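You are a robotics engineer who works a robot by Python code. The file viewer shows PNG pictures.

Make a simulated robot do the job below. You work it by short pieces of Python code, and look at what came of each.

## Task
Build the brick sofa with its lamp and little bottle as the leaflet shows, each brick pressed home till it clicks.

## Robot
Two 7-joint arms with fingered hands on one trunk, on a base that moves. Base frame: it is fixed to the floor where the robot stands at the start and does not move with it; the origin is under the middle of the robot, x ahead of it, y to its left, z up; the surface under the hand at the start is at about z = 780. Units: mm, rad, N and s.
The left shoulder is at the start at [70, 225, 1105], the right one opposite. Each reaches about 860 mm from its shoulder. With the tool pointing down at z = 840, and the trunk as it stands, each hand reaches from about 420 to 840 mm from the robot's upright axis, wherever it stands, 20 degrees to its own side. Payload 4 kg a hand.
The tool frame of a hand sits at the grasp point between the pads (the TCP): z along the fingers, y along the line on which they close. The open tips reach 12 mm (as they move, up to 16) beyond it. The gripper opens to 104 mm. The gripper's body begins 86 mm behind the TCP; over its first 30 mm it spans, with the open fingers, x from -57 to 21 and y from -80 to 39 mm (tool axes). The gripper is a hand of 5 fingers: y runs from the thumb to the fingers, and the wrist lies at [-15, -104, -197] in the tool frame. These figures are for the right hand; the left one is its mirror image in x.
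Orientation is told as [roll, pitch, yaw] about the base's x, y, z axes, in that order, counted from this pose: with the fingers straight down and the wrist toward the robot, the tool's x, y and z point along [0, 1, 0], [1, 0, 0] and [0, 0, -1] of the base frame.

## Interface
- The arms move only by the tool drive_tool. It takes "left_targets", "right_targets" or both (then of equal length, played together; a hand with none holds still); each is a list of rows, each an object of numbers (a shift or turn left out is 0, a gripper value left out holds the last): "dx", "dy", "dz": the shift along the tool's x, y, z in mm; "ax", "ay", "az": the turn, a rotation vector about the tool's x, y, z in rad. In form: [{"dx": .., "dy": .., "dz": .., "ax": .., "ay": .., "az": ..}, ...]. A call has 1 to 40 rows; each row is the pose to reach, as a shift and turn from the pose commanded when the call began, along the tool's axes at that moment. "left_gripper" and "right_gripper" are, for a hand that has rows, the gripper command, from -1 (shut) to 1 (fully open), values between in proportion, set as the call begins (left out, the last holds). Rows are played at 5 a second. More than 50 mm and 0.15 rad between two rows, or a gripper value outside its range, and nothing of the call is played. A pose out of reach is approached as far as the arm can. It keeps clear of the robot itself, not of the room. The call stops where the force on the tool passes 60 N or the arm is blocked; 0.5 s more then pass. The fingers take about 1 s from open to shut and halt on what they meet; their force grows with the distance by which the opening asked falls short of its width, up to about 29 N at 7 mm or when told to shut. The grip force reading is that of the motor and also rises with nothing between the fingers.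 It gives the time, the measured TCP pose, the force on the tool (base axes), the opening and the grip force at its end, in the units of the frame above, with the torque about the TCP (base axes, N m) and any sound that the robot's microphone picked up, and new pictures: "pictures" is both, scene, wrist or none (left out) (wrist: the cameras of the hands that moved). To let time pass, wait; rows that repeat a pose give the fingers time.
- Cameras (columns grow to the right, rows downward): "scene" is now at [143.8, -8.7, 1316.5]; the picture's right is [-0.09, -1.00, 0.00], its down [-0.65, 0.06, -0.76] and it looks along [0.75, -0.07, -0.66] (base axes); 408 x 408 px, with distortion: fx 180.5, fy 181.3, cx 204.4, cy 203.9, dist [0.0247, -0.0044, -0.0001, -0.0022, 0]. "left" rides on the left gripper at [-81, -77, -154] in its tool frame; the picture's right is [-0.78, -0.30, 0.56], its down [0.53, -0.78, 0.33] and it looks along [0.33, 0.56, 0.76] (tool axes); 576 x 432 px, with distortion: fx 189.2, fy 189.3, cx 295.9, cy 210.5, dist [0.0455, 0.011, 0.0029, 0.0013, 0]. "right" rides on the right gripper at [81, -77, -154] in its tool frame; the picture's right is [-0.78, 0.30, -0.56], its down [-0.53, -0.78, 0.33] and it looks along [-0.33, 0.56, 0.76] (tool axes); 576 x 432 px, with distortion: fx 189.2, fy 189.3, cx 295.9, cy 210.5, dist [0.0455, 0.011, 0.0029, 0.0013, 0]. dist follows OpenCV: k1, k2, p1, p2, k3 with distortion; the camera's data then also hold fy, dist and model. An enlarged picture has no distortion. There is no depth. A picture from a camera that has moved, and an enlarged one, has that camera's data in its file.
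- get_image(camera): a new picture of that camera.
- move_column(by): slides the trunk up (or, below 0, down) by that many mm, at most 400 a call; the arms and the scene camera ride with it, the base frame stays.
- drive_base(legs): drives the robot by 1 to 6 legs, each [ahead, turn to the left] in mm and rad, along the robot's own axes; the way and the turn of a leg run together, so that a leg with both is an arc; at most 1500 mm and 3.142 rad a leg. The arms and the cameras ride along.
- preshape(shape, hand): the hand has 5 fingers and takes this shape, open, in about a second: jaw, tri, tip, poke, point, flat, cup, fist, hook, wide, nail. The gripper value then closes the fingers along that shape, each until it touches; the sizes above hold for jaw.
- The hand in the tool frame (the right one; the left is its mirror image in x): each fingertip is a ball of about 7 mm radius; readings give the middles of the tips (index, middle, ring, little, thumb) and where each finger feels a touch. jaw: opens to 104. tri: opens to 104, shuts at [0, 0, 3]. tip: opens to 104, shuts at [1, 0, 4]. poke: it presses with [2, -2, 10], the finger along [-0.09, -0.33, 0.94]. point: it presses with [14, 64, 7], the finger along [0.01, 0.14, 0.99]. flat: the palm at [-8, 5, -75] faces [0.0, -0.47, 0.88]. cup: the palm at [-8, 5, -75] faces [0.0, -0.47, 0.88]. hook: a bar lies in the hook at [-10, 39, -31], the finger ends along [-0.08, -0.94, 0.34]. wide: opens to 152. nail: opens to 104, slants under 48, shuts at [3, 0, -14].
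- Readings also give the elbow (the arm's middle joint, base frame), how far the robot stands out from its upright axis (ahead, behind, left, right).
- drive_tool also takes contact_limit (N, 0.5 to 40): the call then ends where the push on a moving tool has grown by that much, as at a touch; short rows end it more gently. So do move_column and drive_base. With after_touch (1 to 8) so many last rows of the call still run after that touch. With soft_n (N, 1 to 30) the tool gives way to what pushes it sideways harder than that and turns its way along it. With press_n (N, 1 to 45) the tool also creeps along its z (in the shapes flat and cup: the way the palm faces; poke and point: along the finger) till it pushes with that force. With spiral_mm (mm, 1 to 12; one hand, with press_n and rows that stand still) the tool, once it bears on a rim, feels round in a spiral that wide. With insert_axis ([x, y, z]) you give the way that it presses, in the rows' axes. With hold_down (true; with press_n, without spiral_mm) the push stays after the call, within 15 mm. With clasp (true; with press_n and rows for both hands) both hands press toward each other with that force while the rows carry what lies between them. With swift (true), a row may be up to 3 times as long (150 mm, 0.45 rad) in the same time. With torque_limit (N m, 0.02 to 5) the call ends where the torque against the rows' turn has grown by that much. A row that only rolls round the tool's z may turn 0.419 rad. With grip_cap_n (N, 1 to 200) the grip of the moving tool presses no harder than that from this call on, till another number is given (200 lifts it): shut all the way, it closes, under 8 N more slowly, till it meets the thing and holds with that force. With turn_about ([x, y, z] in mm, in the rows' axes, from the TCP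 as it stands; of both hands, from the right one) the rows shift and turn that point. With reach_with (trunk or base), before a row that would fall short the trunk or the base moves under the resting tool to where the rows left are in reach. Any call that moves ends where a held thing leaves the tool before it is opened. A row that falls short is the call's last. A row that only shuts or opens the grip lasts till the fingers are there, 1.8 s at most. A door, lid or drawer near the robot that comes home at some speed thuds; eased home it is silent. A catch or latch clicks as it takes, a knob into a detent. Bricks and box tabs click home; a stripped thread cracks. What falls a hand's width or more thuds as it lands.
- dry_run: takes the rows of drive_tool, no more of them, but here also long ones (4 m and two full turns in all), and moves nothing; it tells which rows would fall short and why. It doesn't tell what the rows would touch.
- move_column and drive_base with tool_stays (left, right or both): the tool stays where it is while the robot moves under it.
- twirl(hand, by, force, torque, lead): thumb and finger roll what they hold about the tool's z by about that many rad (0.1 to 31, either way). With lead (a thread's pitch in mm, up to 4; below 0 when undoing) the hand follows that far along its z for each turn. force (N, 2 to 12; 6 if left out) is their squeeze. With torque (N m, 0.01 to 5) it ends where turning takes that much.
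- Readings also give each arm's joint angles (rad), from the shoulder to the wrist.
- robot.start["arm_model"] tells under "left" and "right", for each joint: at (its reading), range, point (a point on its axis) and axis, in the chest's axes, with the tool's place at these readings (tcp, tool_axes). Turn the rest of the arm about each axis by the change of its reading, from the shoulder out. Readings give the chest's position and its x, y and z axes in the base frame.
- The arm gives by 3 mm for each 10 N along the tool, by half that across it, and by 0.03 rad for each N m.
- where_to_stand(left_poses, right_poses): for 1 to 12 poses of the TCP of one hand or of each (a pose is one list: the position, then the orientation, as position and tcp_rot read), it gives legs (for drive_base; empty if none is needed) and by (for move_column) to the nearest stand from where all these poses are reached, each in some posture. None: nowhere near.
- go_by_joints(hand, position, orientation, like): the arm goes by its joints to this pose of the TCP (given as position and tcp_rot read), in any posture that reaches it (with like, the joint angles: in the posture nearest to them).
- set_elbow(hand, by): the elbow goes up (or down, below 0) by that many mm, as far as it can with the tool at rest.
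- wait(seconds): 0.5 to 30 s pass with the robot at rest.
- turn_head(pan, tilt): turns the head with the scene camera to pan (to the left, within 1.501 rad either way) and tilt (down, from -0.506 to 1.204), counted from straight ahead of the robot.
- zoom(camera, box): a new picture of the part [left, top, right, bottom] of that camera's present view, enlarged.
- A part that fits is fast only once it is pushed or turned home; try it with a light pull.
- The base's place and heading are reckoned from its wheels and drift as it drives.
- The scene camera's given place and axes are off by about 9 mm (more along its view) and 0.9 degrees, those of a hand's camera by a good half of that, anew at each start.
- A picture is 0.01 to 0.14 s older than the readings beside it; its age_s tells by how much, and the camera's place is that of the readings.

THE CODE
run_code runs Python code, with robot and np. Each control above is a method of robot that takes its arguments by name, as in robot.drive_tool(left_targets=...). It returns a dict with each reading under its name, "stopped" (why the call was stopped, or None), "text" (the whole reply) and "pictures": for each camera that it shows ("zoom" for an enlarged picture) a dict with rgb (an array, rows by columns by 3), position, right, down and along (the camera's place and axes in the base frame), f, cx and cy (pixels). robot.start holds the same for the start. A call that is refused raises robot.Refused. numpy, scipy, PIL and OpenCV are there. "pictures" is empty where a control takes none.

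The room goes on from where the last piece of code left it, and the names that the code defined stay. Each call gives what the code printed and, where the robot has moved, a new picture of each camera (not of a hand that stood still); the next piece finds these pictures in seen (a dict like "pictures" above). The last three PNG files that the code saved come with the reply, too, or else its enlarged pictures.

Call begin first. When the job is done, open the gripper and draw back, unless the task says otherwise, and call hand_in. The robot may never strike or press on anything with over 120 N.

Request:
begin()

```text
The code runs in /workdir/runs/start0.
clock: 0.0
left_position: [447.4, 283.4, 975.8]
left_tcp_rot: [-0.002, 0.002, 0.002]
left_contact_force: [-0.1, 0.4, -0.1]
left_torque: [0.0, 0.02, 0.0]
left_width: 103.5
left_grip_force: 0.0
left_shape: jaw
left_fingertips: [[-5.6, 57.7, 3.3], [11.3, 59.2, 3.6], [28.3, 60.4, 0.8], [42.9, 57.3, -19.0], [0.8, -59.5, 1.9]]
left_joint angles: [0.73, 1.011, -0.281, 2.328, 1.038, -1.826, 0.792]
left_elbow: [207.1, 503.1, 981.2]
right_position: [606.4, -121.8, 1039.6]
right_tcp_rot: [0.0, 0.0, -0.001]
right_contact_force: [0.1, -0.9, 0.2]
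right_torque: [0.02, 0.01, 0.02]
right_width: 103.5
right_grip_force: 0.1
right_shape: jaw
right_fingertips: [[5.7, 58.2, 2.8], [-11.4, 58.8, 4.5], [-28.2, 59.4, -0.8], [-42.4, 56.4, -18.9], [0.0, -59.4, 1.8]]
right_joint angles: [1.532, 0.543, -1.105, 1.67, -2.136, 1.681, -2.185]
right_elbow: [361.3, -379.1, 1104.8]
trunk travel left (down, up): [-600.0, 340.0]
robot x, y, heading: [2.0, -2.1, -0.003]
stands out: [682.0, 270.0, 582.0, 457.0]
chest position: [0.3, -0.8, 1104.6]
chest axes: [[1.0, 0.0, -0.0002], [0.0, 1.0, -0.0001], [0.0002, 0.0001, 1.0]]
head pan, tilt: [-0.094, 0.716]
at 0 s; pictures: scene, right, left
```

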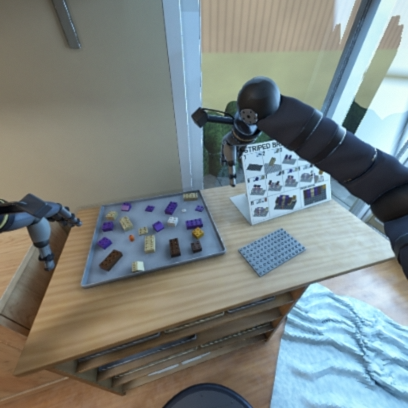

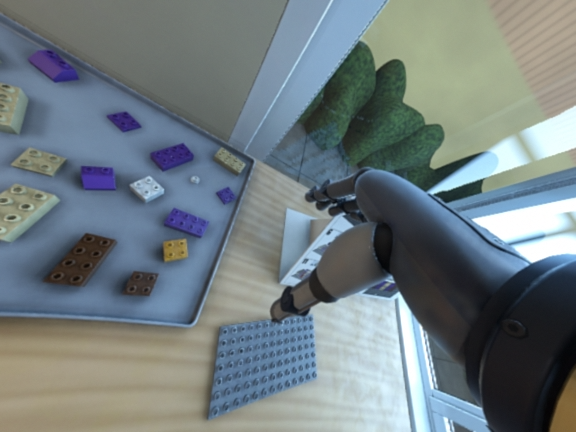

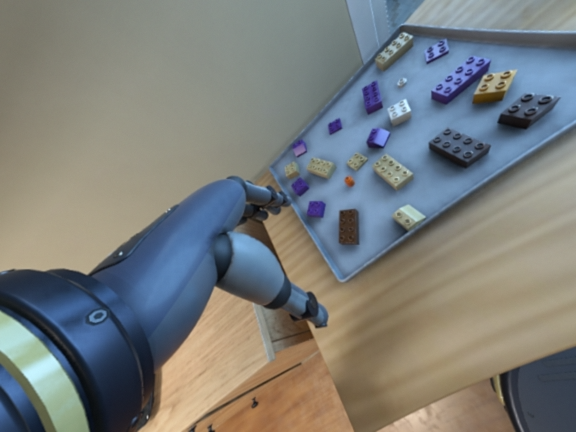

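```python
print(robot.start.keys())
r=robot.zoom(camera="scene",box=[235,130,340,235])
print(r['text'])
print({k:v for k,v in r['pictures']['zoom'].items() if k!='rgb'}, r['pictures']['zoom']['rgb'].shape)
r=robot.zoom(camera="scene",box=[75,165,235,305])
r=robot.zoom(camera="scene",box=[230,215,310,285])
```

```text
dict_keys(['stopped', 'text', 'clock', 'left_position', 'left_tcp_rot', 'left_contact_force', 'left_torque', 'left_width', 'left_grip_force', 'left_shape', 'left_fingertips', 'left_joint angles', 'left_elbow', 'right_position', 'right_tcp_rot', 'right_contact_force', 'right_torque', 'right_width', 'right_grip_force', 'right_shape', 'right_fingertips', 'right_joint angles', 'right_elbow', 'trunk travel left (down, up)', 'robot x, y, heading', 'stands out', 'chest position', 'chest axes', 'head pan, tilt', 'pictures', 'arm_model'])
3.91 times; it has an f, cx and cy of its own
{'position': array([ 143.8,   -8.7, 1316.5]), 'right': array([-9.380e-02, -9.956e-01,  1.000e-04]), 'down': array([-0.6526,  0.0614, -0.7552]), 'along': array([ 0.7518, -0.0709, -0.6555]), 'f': 706.5, 'cx': -119.3, 'cy': 286.6, 'age_s': 0.053} (408, 408, 3)
at 0 s; pictures: 002_zoom.png, 003_zoom.png, 004_zoom.png
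```

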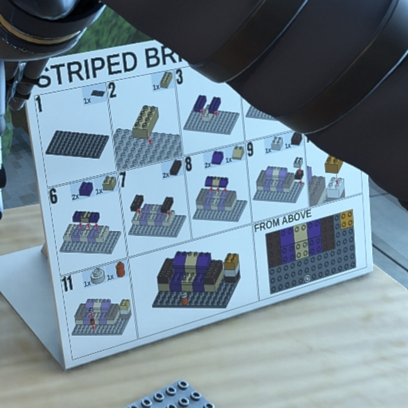

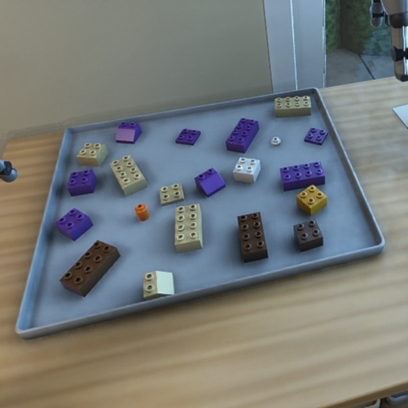

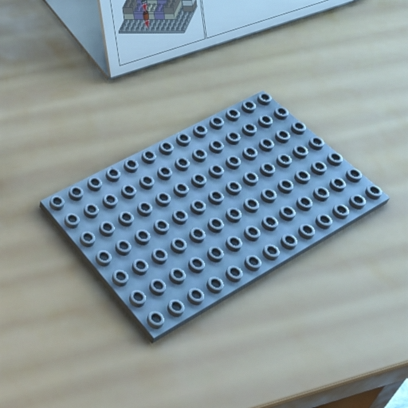

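```python
import numpy as np, cv2, time
from scipy.spatial.transform import Rotation as Rot
from PIL import Image
np.set_printoptions(precision=2,suppress=True,linewidth=150)
R0=np.array([[0,1,0],[1,0,0],[0,0,-1.]]).T
def Rof(rpy): return Rot.from_euler('xyz',rpy).as_matrix()@R0
def rpyof(R): return Rot.from_matrix(R@R0.T).as_euler('xyz')
S=dict(robot.start)
CMD={h:(np.array(S[h+'_position'],float),Rof(S[h+'_tcp_rot'])) for h in('left','right')}
def upd(r):
    for k,v in r.items():
        if k!='pictures': S[k]=v
    return r
def meas(h): return np.array(S[h+'_position'],float),Rof(S[h+'_tcp_rot'])
def rows_to(h,p,R,step=40,astep=0.12,frm=None,nmin=1):
    p0,Ra=frm if frm is not None else meas(h)
    d=Ra.T@(np.array(p,float)-p0); rv=Rot.from_matrix(Ra.T@R).as_rotvec()
    n=max(nmin,int(np.ceil(np.linalg.norm(d)/step)),int(np.ceil(np.linalg.norm(rv)/astep)))
    return [dict(zip(('dx','dy','dz','ax','ay','az'),map(float,np.r_[d,rv]*(i+1)/n))) for i in range(n)]
def brief(h):
    print(h,'t',S['clock'],'pos',S[h+'_position'],'rot',S[h+'_tcp_rot'],'F',S[h+'_contact_force'],'T',S[h+'_torque'],'w',S[h+'_width'],'g',S[h+'_grip_force'],'stop',S['stopped'])
def go(h,p,R=None,step=40,astep=0.12,grip=None,show=True,**kw):
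    if R is None: R=meas(h)[1]
    rows=rows_to(h,p,R,step,astep)
    a={h+'_targets':rows}
    if grip is not None: a[h+'_gripper']=grip
    r=upd(robot.drive_tool(**a,**kw))
    if show: brief(h)
    return r
def dry(h,p,R):
    r=robot.dry_run(**{h+'_targets':rows_to(h,p,R,150,0.4)}); print(r['text']); return r
print(robot.start['arm_model'])
dry('right',[420,-250,1000],Rof([0,0,0]))
dry('right',[450,-50,1000],Rof([0,0,0]))
```

```text
{'left': {'at': [0.72885, 1.01055, -0.28065, 2.32862, 1.03865, -1.82579, 0.79238], 'range': [[-1.15192, 2.96706], [-0.40143, 2.56563], [-2.56563, 2.56563], [0.03491, 2.51327], [-2.86234, 2.86234], [-2.00713, 2.00713], [-3.00197, 3.00197]], 'point': [[69.8, 154.9, 0.1], [69.8, 224.9, 0.1], [104.9, 308.8, -39.1], [204.1, 501.5, -121.4], [260.0, 443.4, -60.2], [342.3, 298.1, 68.4], [375.5, 298.2, 24.5]], 'axis': [[0.0, -1.0, -0.0001], [0.7458, -0.0001, 0.6662], [-0.354, -0.8471, 0.3963], [0.3356, -0.5106, -0.7916], [-0.3906, 0.6893, -0.6102], [-0.5683, -0.702, -0.4291], [-0.6022, -0.0005, 0.7984]], 'slides': [False, False, False, False, False, False, False], 'tcp': [446.9, 283.3, -128.8], 'tool_axes': [[-0.0001, 1.0, 0.0006], [1.0, 0.0001, 0.0004], [0.0004, 0.0006, -1.0]]}, 'right': {'at': [1.5324, 0.54245, -1.10479, 1.66958, -2.13681, 1.68093, -2.1848], 'range': [[-1.15192, 2.96706], [-0.40143, 2.56563], [-2.56563, 2.56563], [0.03491, 2.51327], [-2.86234, 2.86234], [-2.00713, 2.00713], [-3.00197, 3.00197]], 'point': [[69.8, -155.1, 0.1], [69.8, -225.1, 0.1], [154.5, -276.2, -3.2], [361.8, -380.1, -2.1], [418.6, -308.3, 41.0], [501.0, -137.1, 132.2], [534.1, -137.1, 88.3]], 'axis': [[0.0, -1.0, -0.0001], [-0.0381, 0.0001, -0.9993], [0.8558, -0.5162, -0.0327], [-0.1977, -0.3849, 0.9015], [0.3912, 0.8123, 0.4326], [-0.6526, 0.5763, -0.4919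], [0.602, 0.0001, -0.7985]], 'slides': [False, False, False, False, False, False, False], 'tcp': [605.5, -122.1, -65.0], 'tool_axes': [[0.0001, 1.0, 0.0001], [1.0, -0.0001, 0.0002], [0.0002, 0.0001, -1.0]]}}
every row is in reach
right fingertips at the last pose, as now bent (base frame): [[477.0, -244.0, 997.0], [478.0, -261.0, 996.0], [478.0, -278.0, 1000.0], [476.0, -293.0, 1019.0], [360.0, -250.0, 998.0]]
every row is in reach
right fingertips at the last pose, as now bent (base frame): [[507.0, -44.0, 997.0], [508.0, -61.0, 996.0], [508.0, -78.0, 1000.0], [506.0, -93.0, 1019.0], [390.0, -50.0, 998.0]]
at 0 s; pictures: scene
```

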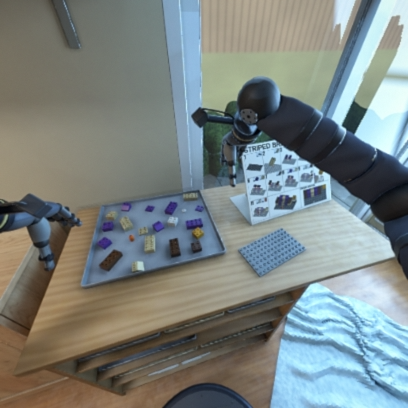

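```python
go('right',[400,-330,930],Rof([0,0,0]))
r=upd(robot.turn_head(pan=-0.65,tilt=0.6))
print(r['text'])
```

```text
right t 2.1 pos [398.1, -331.7, 931.9] rot [0.0, -0.002, 0.001] F [-0.5, 0.7, -0.6] T [0.07, 0.0, 0.04] w 103.4 g 0.0 stop None
clock: 3.5
left_position: [447.5, 283.4, 975.7]
left_tcp_rot: [-0.002, 0.002, 0.002]
left_contact_force: [1.3, -1.1, 0.4]
left_torque: [-0.01, 0.02, 0.02]
left_width: 103.5
left_grip_force: 0.0
left_shape: jaw
left_fingertips: [[-5.6, 57.7, 3.3], [11.3, 59.2, 3.6], [28.3, 60.4, 0.8], [42.9, 57.3, -19.0], [0.8, -59.5, 1.9]]
left_joint angles: [0.728, 1.011, -0.281, 2.328, 1.038, -1.826, 0.792]
left_elbow: [207.1, 503.1, 981.2]
right_position: [400.4, -332.0, 930.8]
right_tcp_rot: [0.0, 0.0, -0.001]
right_contact_force: [-0.2, 0.1, -0.4]
right_torque: [0.05, -0.02, 0.02]
right_width: 103.4
right_grip_force: 0.1
right_shape: jaw
right_fingertips: [[5.7, 58.2, 2.8], [-11.4, 58.8, 4.5], [-28.2, 59.4, -0.8], [-42.4, 56.4, -18.9], [0.0, -59.4, 1.8]]
right_joint angles: [1.105, 1.655, -1.025, 2.445, -1.976, 1.161, -2.241]
right_elbow: [65.9, -556.0, 1119.6]
trunk travel left (down, up): [-600.0, 340.0]
robot x, y, heading: [2.0, -2.1, -0.003]
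stands out: [523.0, 270.0, 582.0, 625.0]
chest position: [0.2, -0.9, 1104.6]
chest axes: [[1.0, 0.0, -0.0001], [0.0, 1.0, 0.0], [0.0001, 0.0, 1.0]]
head pan, tilt: [-0.651, 0.602]
at 3 s; pictures: scene, right
```

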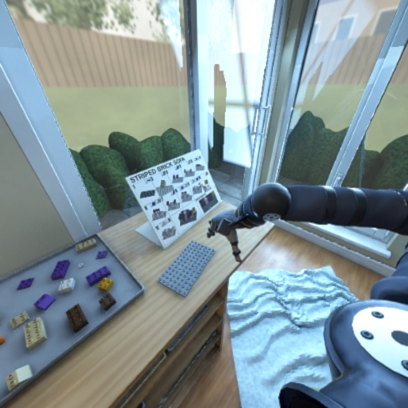

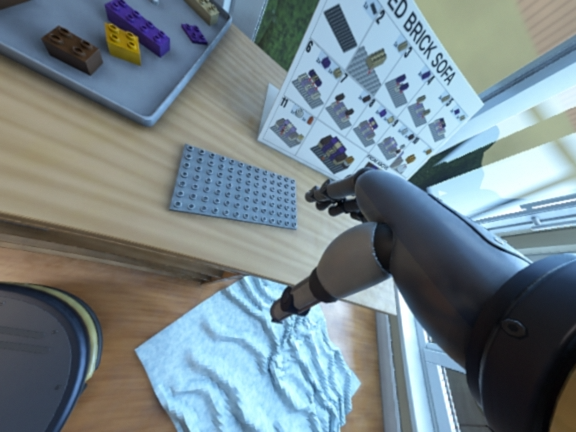

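```python
r=robot.zoom(camera="scene",box=[122,145,226,249])
r=robot.zoom(camera="right",box=[255,0,485,190])
print(r['text'], r['pictures']['zoom']['rgb'].shape)
r=robot.zoom(camera="right",box=[280,0,400,90])
```

```text
2.43 times; it has an f, cx and cy of its own (435, 576, 3)
at 3 s; pictures: 011_zoom.png, 012_zoom.png, 013_zoom.png
```

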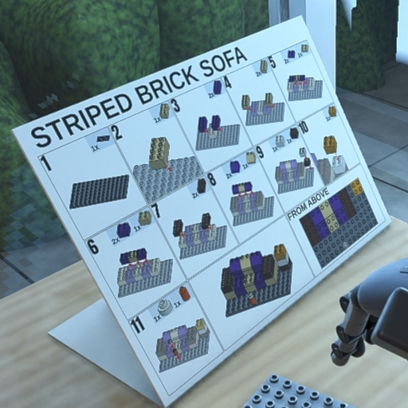

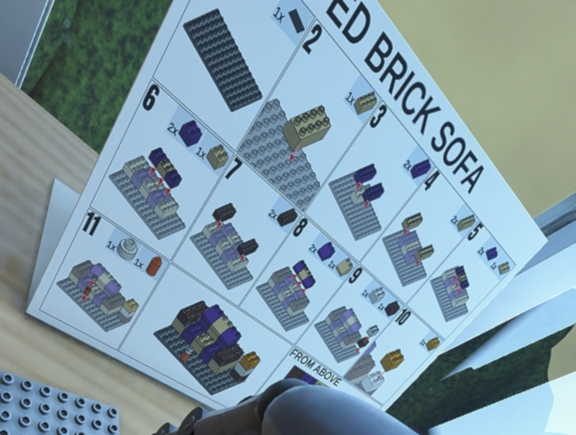

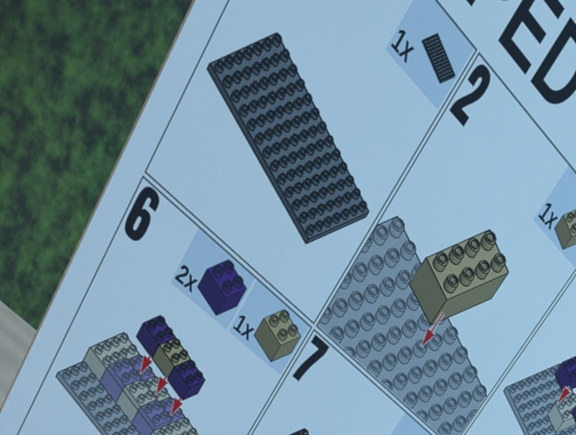

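```python
print({k:v for k,v in seen['right'].items() if k!='rgb'})
print({k:v for k,v in seen['scene'].items() if k!='rgb'})
def Kof(c): 
    return np.array([[c['f'],0,c['cx']],[0,c.get('fy',c['f']),c['cy']],[0,0,1.]]), np.array(c.get('dist',[0]*5),float)
def Rc(c): return np.array([c['right'],c['down'],c['along']],float).T
def ray(c,uv):
    K,D=Kof(c); n=cv2.undistortPoints(np.array(uv,float).reshape(-1,1,2),K,D).reshape(-1,2)
    d=np.c_[n,np.ones(len(n))]@Rc(c).T
    return d/np.linalg.norm(d,axis=1)[:,None]
def onz(c,uv,z):
    d=ray(c,uv); p=np.array(c['position'],float)
    return p+d*((z-p[2])/d[:,2])[:,None]
def proj(c,P):
    K,D=Kof(c); P=np.array(P,float).reshape(-1,3); q=(P-np.array(c['position']))@Rc(c)
    return cv2.projectPoints(q,np.zeros(3),np.zeros(3),K,D)[0].reshape(-1,2)
def tri(obs):
    A=np.zeros((3,3));b=np.zeros(3)
    for c,uv in obs:
        d=ray(c,[uv])[0];M=np.eye(3)-np.outer(d,d);A+=M;b+=M@np.array(c['position'])
    P=np.linalg.solve(A,b)
    return P,[float(np.linalg.norm(np.cross(ray(c,[uv])[0],P-np.array(c['position'])))) for c,uv in obs]
zs=robot.zoom(camera="scene",box=[122,145,226,249])['pictures']['zoom']
zr=robot.zoom(camera="right",box=[255,0,485,190])['pictures']['zoom']
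print('BL',tri([(zs,(167,406)),(zr,(27,312))]))
print('TR',tri([(zs,(302,15)),(zr,(547,243))]))
s0=robot.start['pictures']['scene']
print('TL',tri([(zs,(12,130)),(s0,(241.5,147))]))
print('BR',onz(zs,[(391,221)],780))
print(onz(zs,[(167,406)],780),onz(zr,[(27,312)],780))
print(onz(seen['right'],[(187,144),(297,178),(296,229),(168,210)],785))
print(onz(s0,[(238,250),(282,228),(305,248),(260,276)],785))
```

```text
{'position': array([ 323.5, -251. , 1085.8]), 'right': array([ 0.3 , -0.78,  0.56]), 'down': array([-0.78, -0.53, -0.33]), 'along': array([ 0.55, -0.34, -0.76]), 'f': 189.2, 'cx': 295.9, 'cy': 210.5, 'fy': 189.3, 'dist': array([0.05, 0.01, 0.  , 0.  , 0.  ]), 'model': 'radial', 'age_s': 0.039}
{'position': array([ 128.8,  -60. , 1327.4]), 'right': array([-0.61, -0.8 ,  0.  ]), 'down': array([-0.45,  0.34, -0.82]), 'along': array([ 0.66, -0.5 , -0.57]), 'f': 180.5, 'cx': 204.4, 'cy': 203.9, 'fy': 181.3, 'dist': array([ 0.02, -0.  , -0.  , -0.  ,  0.  ]), 'model': 'radial', 'age_s': 0.047}
BL (array([ 628.34, -239.01,  778.34]), [12.216147204197709, 12.21614720419747])
TR (array([ 822.37, -561.01, 1056.51]), [3.476844306741926, 3.4768443067419708])
TL (array([ 637.85, -164.1 , 1095.17]), [0.2929011141806021, 0.29290111418044823])
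BR [[ 725.13 -632.89  780.  ]]
[[ 611.48 -232.    780.  ]] [[ 643.37 -242.71  780.  ]]
[[ 528.7  -160.67  785.  ]
 [ 619.   -357.22  785.  ]
 [ 504.73 -397.78  785.  ]
 [ 419.66 -202.56  785.  ]]
[[ 500.54 -159.62  785.  ]
 [ 583.48 -353.38  785.  ]
 [ 487.49 -394.57  785.  ]
 [ 402.51 -204.96  785.  ]]
at 3 s; pictures: 014_zoom.png, 015_zoom.png
```

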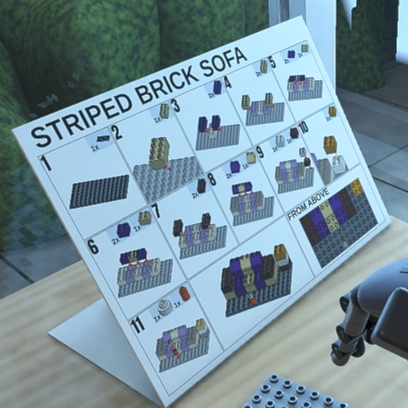

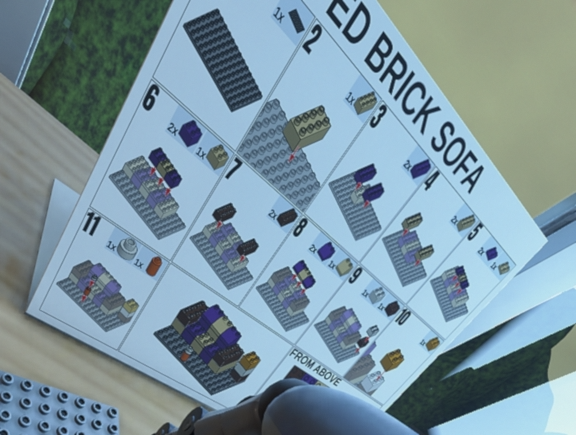

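```python
CAMT={'right':(np.array([81,-77,-154.]),np.array([[-0.78,0.30,-0.56],[-0.53,-0.78,0.33],[-0.33,0.56,0.76]]).T)}
p,R=meas('right'); c=seen['right']
CAMT['right']=(R.T@(np.array(c['position'])-p),R.T@Rc(c)); print(CAMT['right'])
c=robot.start['pictures']['left']; p,R=np.array(robot.start['left_position']),Rof(robot.start['left_tcp_rot'])
CAMT['left']=(R.T@(np.array(c['position'])-p),R.T@Rc(c)); print(CAMT['left'])
def simcam(h,p,R):
    c=dict(robot.start['pictures'][h]); c['position']=np.array(p)+R@CAMT[h][0]; M=R@CAMT[h][1]
    c['right'],c['down'],c['along']=M.T; return c
LF=np.array([[625,-238,780],[735,-640,780],[830,-600,1055],[720,-205,1055.]])
for p,rpy in [([540,-480,930],[0,-0.5,-0.2]),([560,-500,930],[0,-0.6,-0.4]),([540,-520,900],[0,-0.4,-0.4]),([560,-560,900],[0,-0.5,-0.4])]:
    c=simcam('right',p,Rof(rpy)); print(c['position'],proj(c,LF).round().tolist()); dry('right',p,Rof(rpy))
```

```text
(array([  80.92,  -76.98, -155.  ]), array([[-0.78, -0.53, -0.33],
       [ 0.3 , -0.78,  0.55],
       [-0.56,  0.33,  0.76]]))
(array([ -80.66,  -76.77, -155.09]), array([[-0.77,  0.54,  0.33],
       [-0.3 , -0.78,  0.56],
       [ 0.56,  0.33,  0.76]]))
[ 417.04 -372.51 1029.12] [[-35.0, 189.0], [294.0, 243.0], [352.0, 130.0], [-33.0, -357.0]]
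every row is in reach
right fingertips at the last pose, as now bent (base frame): [[592.0, -483.0, 955.0], [590.0, -499.0, 954.0], [585.0, -516.0, 958.0], [571.0, -528.0, 973.0], [490.0, -468.0, 899.0]]
[ 452.38 -366.64 1014.46] [[-728.0, 278.0], [269.0, 243.0], [319.0, 119.0], [-3611.0, -5050.0]]
right hand would fall short: row 2 (row 2: joint 5 at its end (1 is at the shoulder); short by 29.0 mm and 0.087 rad; another posture of the arm reaches the last pose; with reach_with the robot looks for a place from which the rows are in reach)
right fingertips at the last pose, as now bent (base frame): [[607.0, -512.0, 960.0], [602.0, -528.0, 959.0], [593.0, -543.0, 963.0], [576.0, -552.0, 977.0], [516.0, -480.0, 894.0]]
[ 450.61 -394.35 1012.79] [[-503.0, 134.0], [280.0, 208.0], [344.0, 65.0], [-329472.0, -506794.0]]
every row is in reach
right fingertips at the last pose, as now bent (base frame): [[592.0, -534.0, 919.0], [587.0, -550.0, 919.0], [579.0, -565.0, 922.0], [564.0, -575.0, 939.0], [490.0, -497.0, 875.0]]
[ 460.84 -430.22  999.12] [[-5099.0, -165.0], [261.0, 218.0], [321.0, 67.0], [-25685041821.0, -35195090804.0]]
every row is in reach
right fingertips at the last pose, as now bent (base frame): [[610.0, -573.0, 925.0], [605.0, -589.0, 924.0], [596.0, -604.0, 928.0], [581.0, -614.0, 943.0], [513.0, -538.0, 869.0]]
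at 3 s; pictures: scene
```

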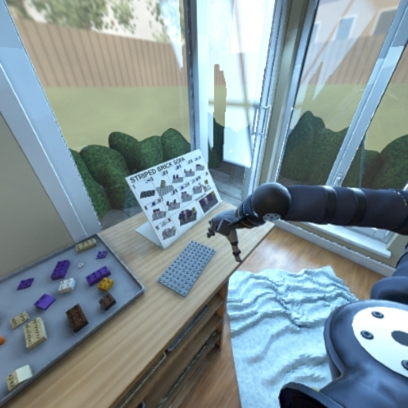

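```python
for p,rpy in [([570,-490,900],[0,-0.55,0.1]),([570,-490,880],[0,-0.6,0.0]),([580,-470,880],[0,-0.7,0.0])]:
    c=simcam('right',p,Rof(rpy)); print(c['position'],proj(c,LF).round().tolist()); dry('right',p,Rof(rpy))
go('right',[560,-490,890],Rof([0,-0.6,0.0]))
```

```text
[ 416.01 -424.12  991.9 ] [[41.0, 161.0], [317.0, 271.0], [390.0, 152.0], [161.0, -135.0]]
every row is in reach
right fingertips at the last pose, as now bent (base frame): [[620.0, -477.0, 927.0], [623.0, -494.0, 927.0], [622.0, -511.0, 930.0], [612.0, -527.0, 945.0], [520.0, -493.0, 867.0]]
[ 418.95 -409.08  964.46] [[-12.0, 149.0], [315.0, 261.0], [381.0, 139.0], [117.0, -244.0]]
right hand would fall short: row 2 (row 2: joint 3, 5 at its end (1 is at the shoulder); short by 20.0 mm and 0.052 rad; another posture of the arm reaches the last pose; with reach_with the robot looks for a place from which the rows are in reach)
right fingertips at the last pose, as now bent (base frame): [[619.0, -482.0, 910.0], [620.0, -499.0, 909.0], [618.0, -516.0, 913.0], [606.0, -531.0, 927.0], [522.0, -488.0, 844.0]]
[ 421.27 -389.08  948.96] [[-10.0, 173.0], [319.0, 277.0], [376.0, 155.0], [155.0, -142.0]]
right hand would fall short: row 2 (row 2: joint 5 at its end (1 is at the shoulder); short by 64.0 mm and 0.209 rad; another posture of the arm reaches the last pose; with reach_with the robot looks for a place from which the rows are in reach)
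right fingertips at the last pose, as now bent (base frame): [[626.0, -462.0, 914.0], [627.0, -479.0, 914.0], [624.0, -496.0, 917.0], [611.0, -511.0, 931.0], [535.0, -468.0, 840.0]]
right t 6.4 pos [555.0, -485.3, 891.4] rot [-0.001, -0.579, 0.001] F [0.9, 0.4, -0.9] T [0.01, 0.03, 0.0] w 103.4 g 0.2 stop None
at 6 s; pictures: scene, right
```

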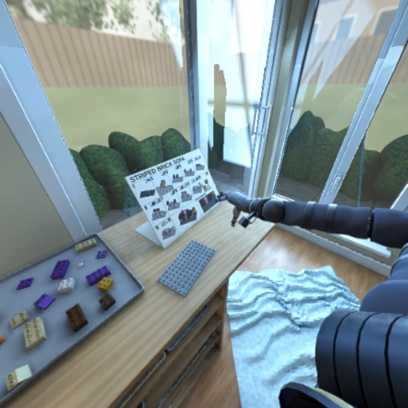

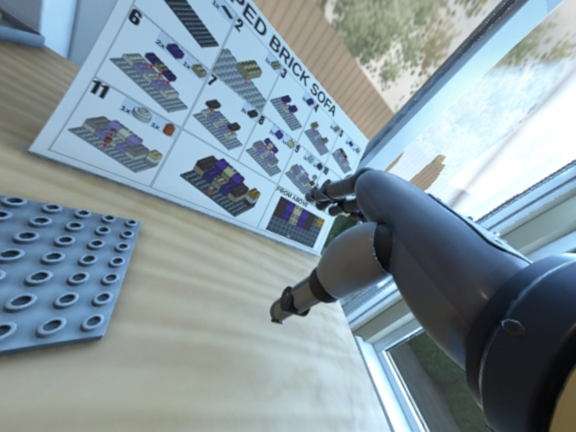

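```python
cA=seen['right']
dry('right',[590,-500,960],Rof([0,-0.35,-0.1]))
go('right',[590,-500,960],Rof([0,-0.35,-0.1]))
```

```text
every row is in reach
right fingertips at the last pose, as now bent (base frame): [[645.0, -499.0, 977.0], [645.0, -516.0, 977.0], [642.0, -533.0, 980.0], [632.0, -547.0, 998.0], [535.0, -494.0, 938.0]]
right t 7.5 pos [591.4, -498.5, 959.4] rot [0.003, -0.352, -0.094] F [0.2, 0.4, 0.1] T [0.0, -0.03, -0.03] w 103.5 g 0.1 stop None
at 7 s; pictures: scene, right
```

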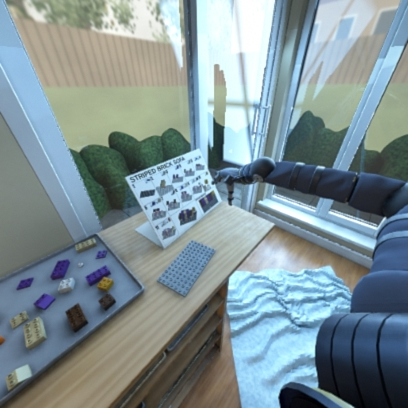

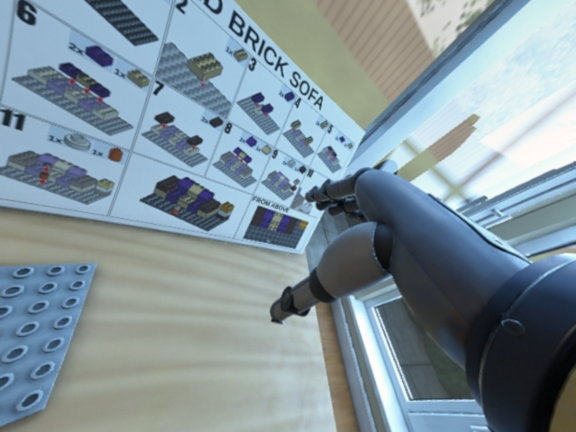

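```python
cB=seen['right']
BL=tri([(cA,(28,151)),(zr,(27,312))]); BR=tri([(cA,(319,255)),(cB,(304,253))]);TR=tri([(cA,(370,141)),(cB,(365,130)),(zr,(547,243))])
print(BL,BR,TR)
BL=onz(cA,[(28,151)],780)[0];BR=onz(cA,[(319,255)],780)[0];print(BL,BR, onz(cB,[(304,253)],780))
TR=TR[0]
ex=(BR-BL);W=np.linalg.norm(ex);ex/=W; ey=TR-BR; ey-=ex*(ey@ex);H=np.linalg.norm(ey);ey/=H
print(W,H,ex,ey)
def rect(cam,u0,u1,v0,v1,res=0.15,name='a.png',maxw=80):
    # u along the bottom edge, v up from it, in mm
    uu,vv=np.meshgrid(np.arange(u0,u1,res),np.arange(v1,v0,-res))
    P=BL+uu[...,None]*ex+vv[...,None]*ey
    return rectP(cam,P,name)
def pin(c,P):
    q=(P-np.array(c['position']))@Rc(c)
    return (c['f']*q[...,0]/q[...,2]+c['cx']).astype(np.float32),(c.get('fy',c['f'])*q[...,1]/q[...,2]+c['cy']).astype(np.float32)
def rectP(cam,P,name=None):
    c=robot.get_image(camera=cam)['pictures'][cam]
    uv=proj(c,P[::20,::20].reshape(-1,3)); h,w=c['rgb'].shape[:2]
    box=[max(0,uv[:,0].min()-3),max(0,uv[:,1].min()-3),min(w,uv[:,0].max()+3),min(h,uv[:,1].max()+3)]
    z=robot.zoom(camera=cam,box=[int(b) for b in box])['pictures']['zoom']
    mx,my=pin(z,P); im=cv2.remap(z['rgb'],mx,my,cv2.INTER_CUBIC)
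    if name: Image.fromarray(im).save(name)
    return im,z
_=rect('right',-10,W+10,-10,H+10,0.4,'a.png')
```

```text
(array([ 626.71, -242.87,  792.69]), [2.3534690291783313, 2.3534690291782923]) (array([ 755.12, -657.82,  787.77]), [1.421762488474268, 1.4217624884741398]) (array([ 888.49, -605.78, 1055.36]), [3.54109669912482, 4.580782728394265, 2.097757263615819])
[ 637.89 -233.09  780.  ] [ 769.14 -666.3   780.  ] [[ 762.38 -666.15  780.  ]]
452.6605600476805 305.2680484174685 [ 0.29 -0.96  0.  ] [0.41 0.13 0.9 ]
at 7 s; pictures: a.png
```

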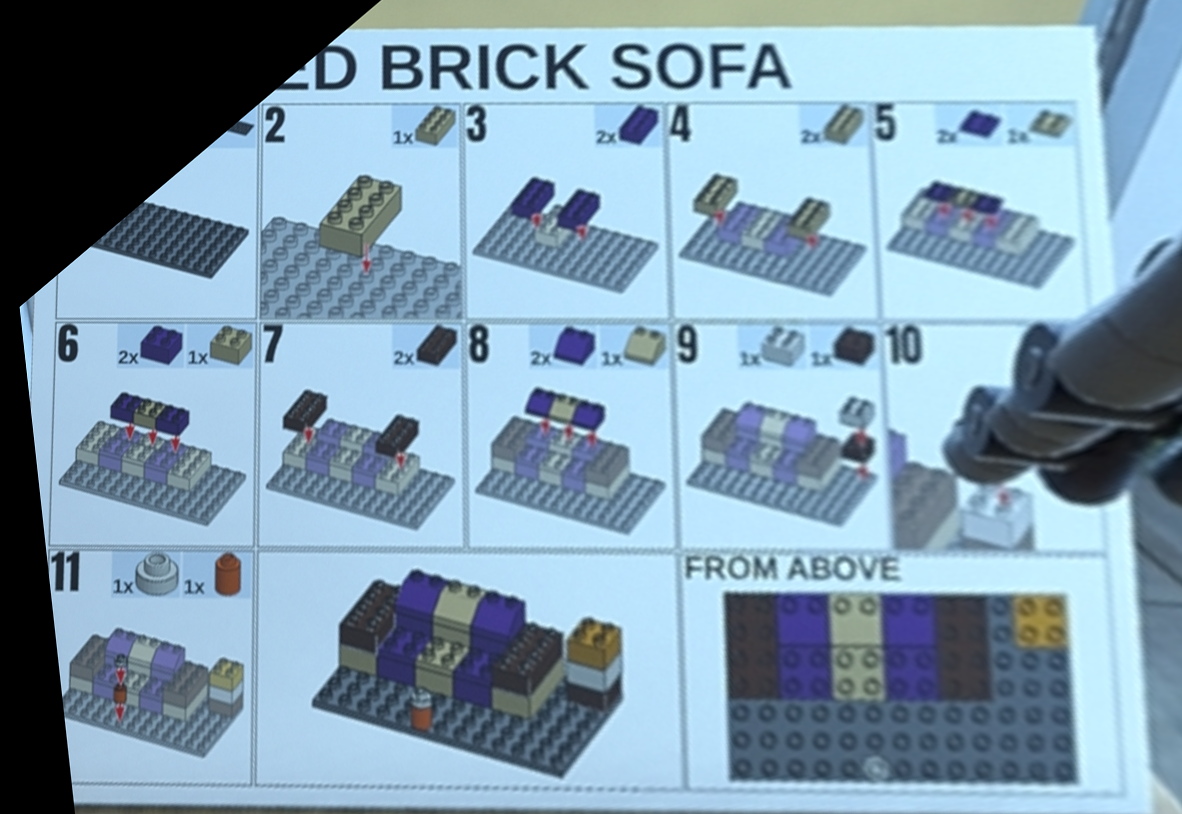

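```python
_=rect('right',255,435,-5,100,0.15,'a.png')
_=rect('right',90,265,-5,100,0.15,'b.png')
_=rect('right',0,180,85,190,0.15,'c.png')
```

```text
at 7 s; pictures: a.png, b.png, c.png
```

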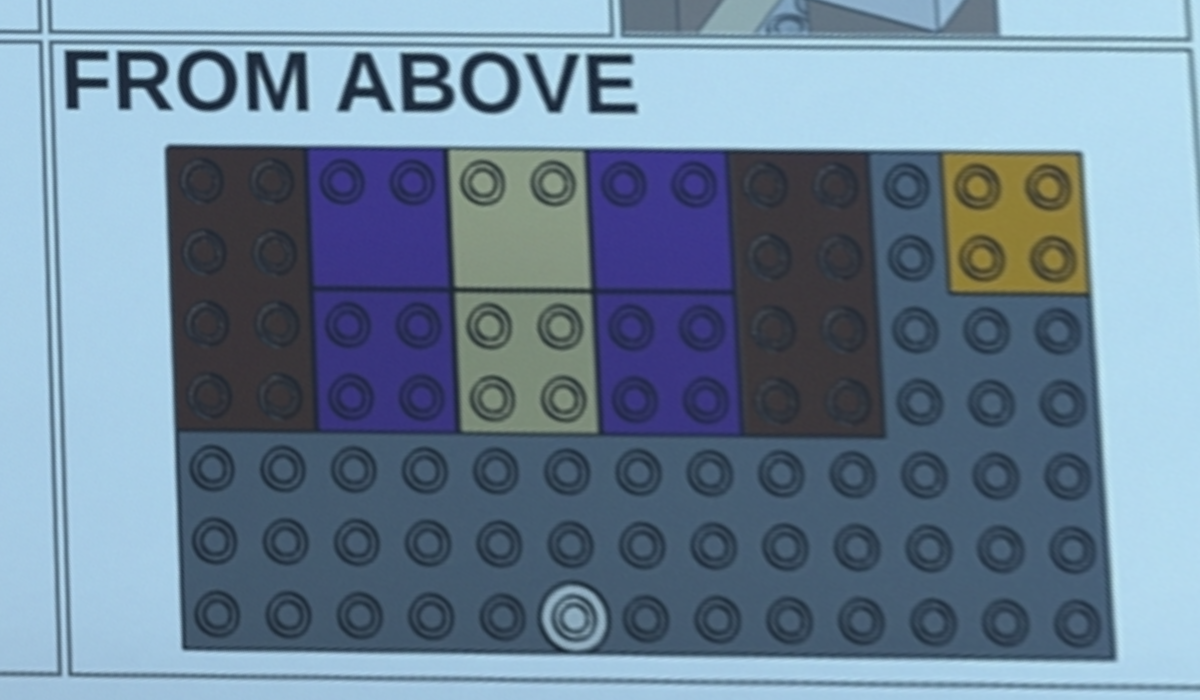

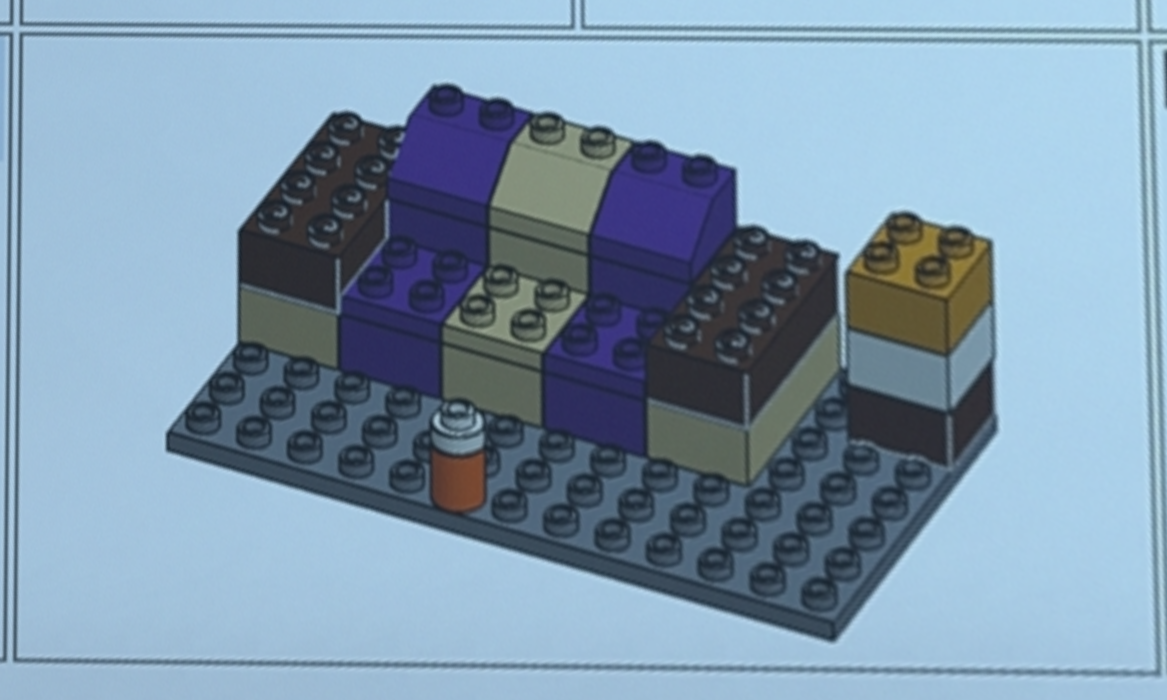

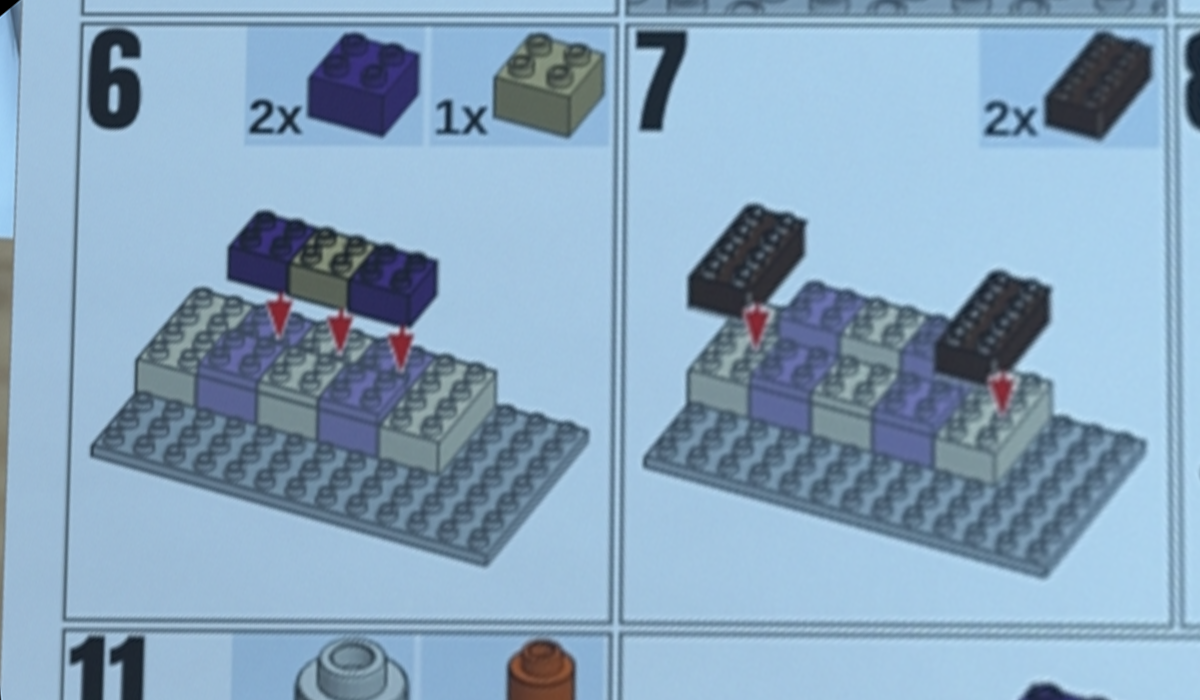

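```python
_=rect('right',90,265,185,280,0.15,'a.png')
_=rect('right',255,430,185,280,0.15,'b.png')
_=rect('right',170,350,90,190,0.15,'c.png')
```

```text
at 7 s; pictures: a.png, b.png, c.png
```

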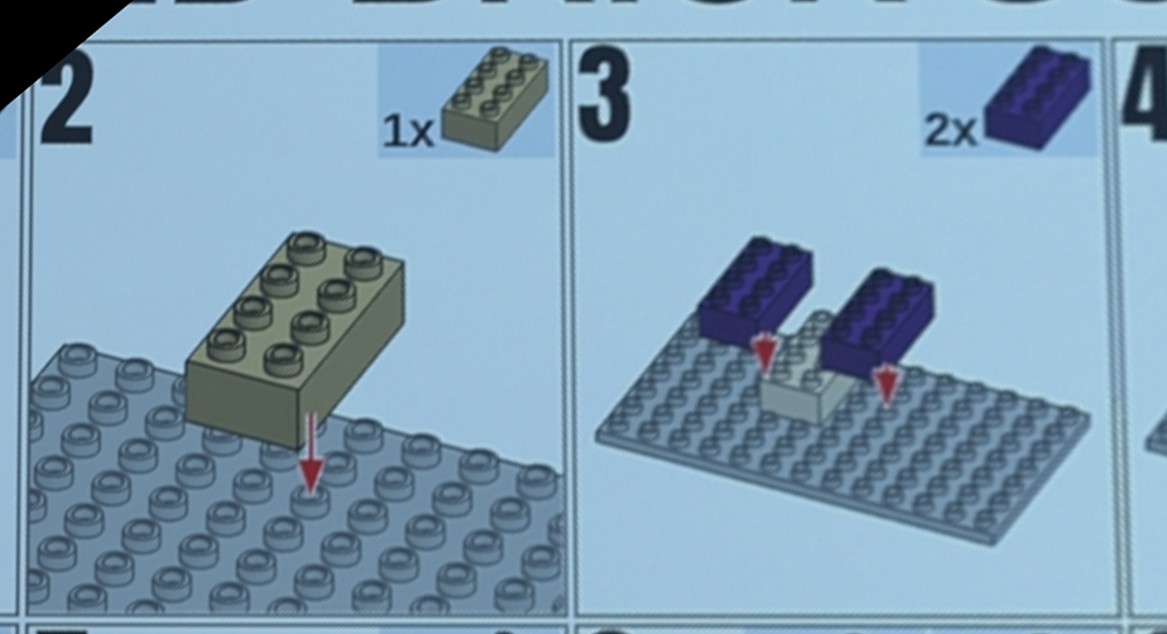

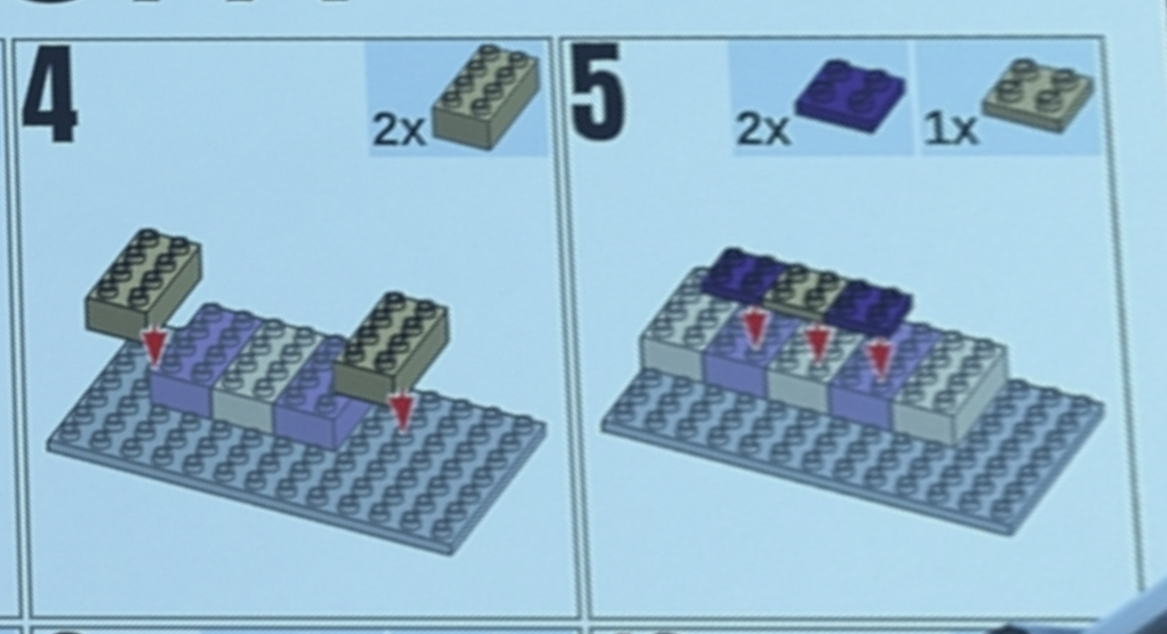

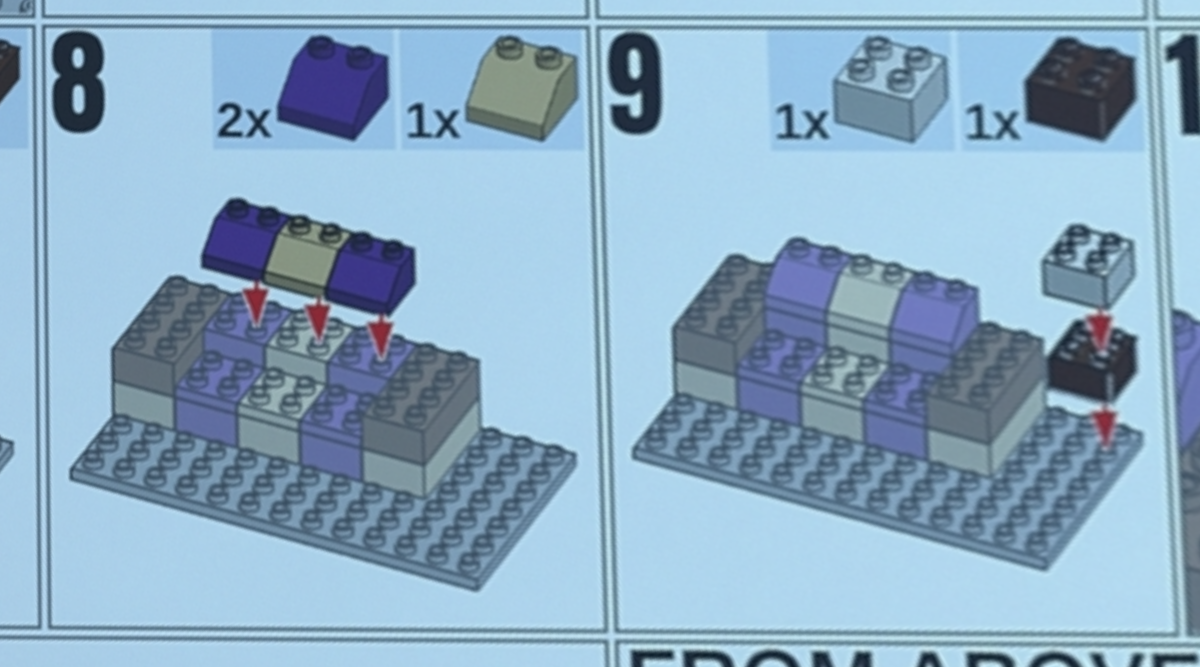

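```python
_=rect('right',0,100,-5,100,0.15,'a.png')
go('right',[570,-520,930],Rof([0,-0.35,-0.1]))
_=rect('right',330,440,90,190,0.15,'b.png')
```

```text
right t 8.4 pos [568.9, -522.4, 929.2] rot [-0.003, -0.35, -0.1] F [0.5, 0.3, 0.7] T [-0.01, 0.02, -0.02] w 103.5 g 0.1 stop None
at 8 s; pictures: scene, right, a.png, b.png
```

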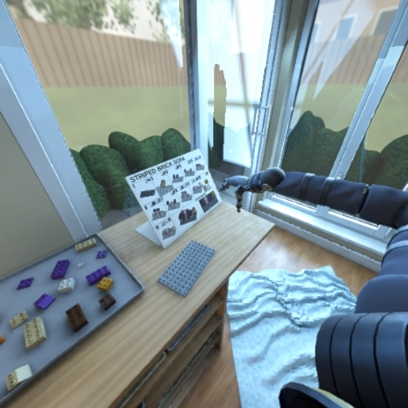

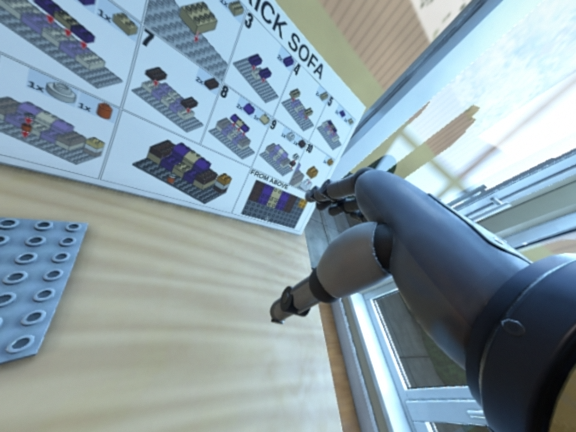

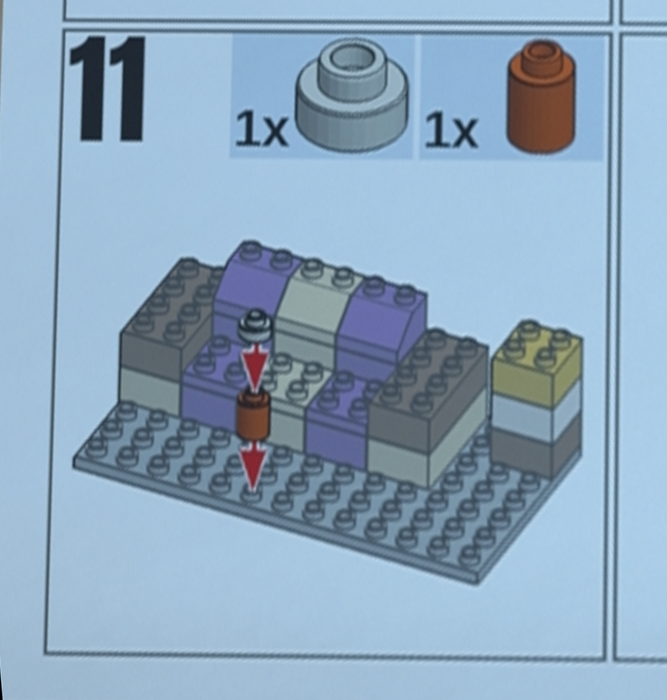

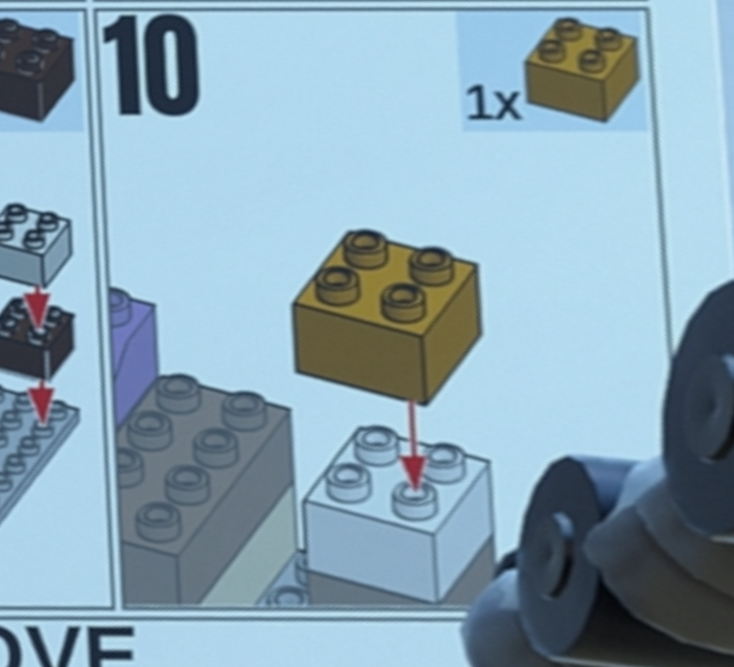

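```python
go('right',[520,-400,940],Rof([0,0,0.2]))
go('right',[540,-340,880],Rof([0,0,0.4]))
def topview(cam,ctr,z,half=(130,130),res=0.25,yaw=0,name='a.png'):
    # picture: up = +x(yawed), right = -y(yawed)
    a=np.array([np.cos(yaw),np.sin(yaw),0]);b=np.array([np.sin(yaw),-np.cos(yaw),0])
    uu,vv=np.meshgrid(np.arange(-half[0],half[0],res),np.arange(half[1],-half[1],-res))
    P=np.array([ctr[0],ctr[1],z])+uu[...,None]*b+vv[...,None]*a
    im,zc=rectP(cam,P,name); return im,zc,P
im,zc,P=topview('right',(510,-280),790,(130,90),0.25,0.4)
```

```text
right t 9.7 pos [519.1, -398.4, 940.3] rot [0.003, 0.0, 0.196] F [-0.8, -0.3, 0.8] T [0.01, -0.01, 0.02] w 103.5 g 0.1 stop None
right t 10.8 pos [540.9, -339.7, 881.2] rot [0.0, -0.003, 0.398] F [-0.4, 0.1, -0.6] T [0.04, 0.0, -0.01] w 103.5 g 0.1 stop None
at 11 s; pictures: scene, right, a.png
```

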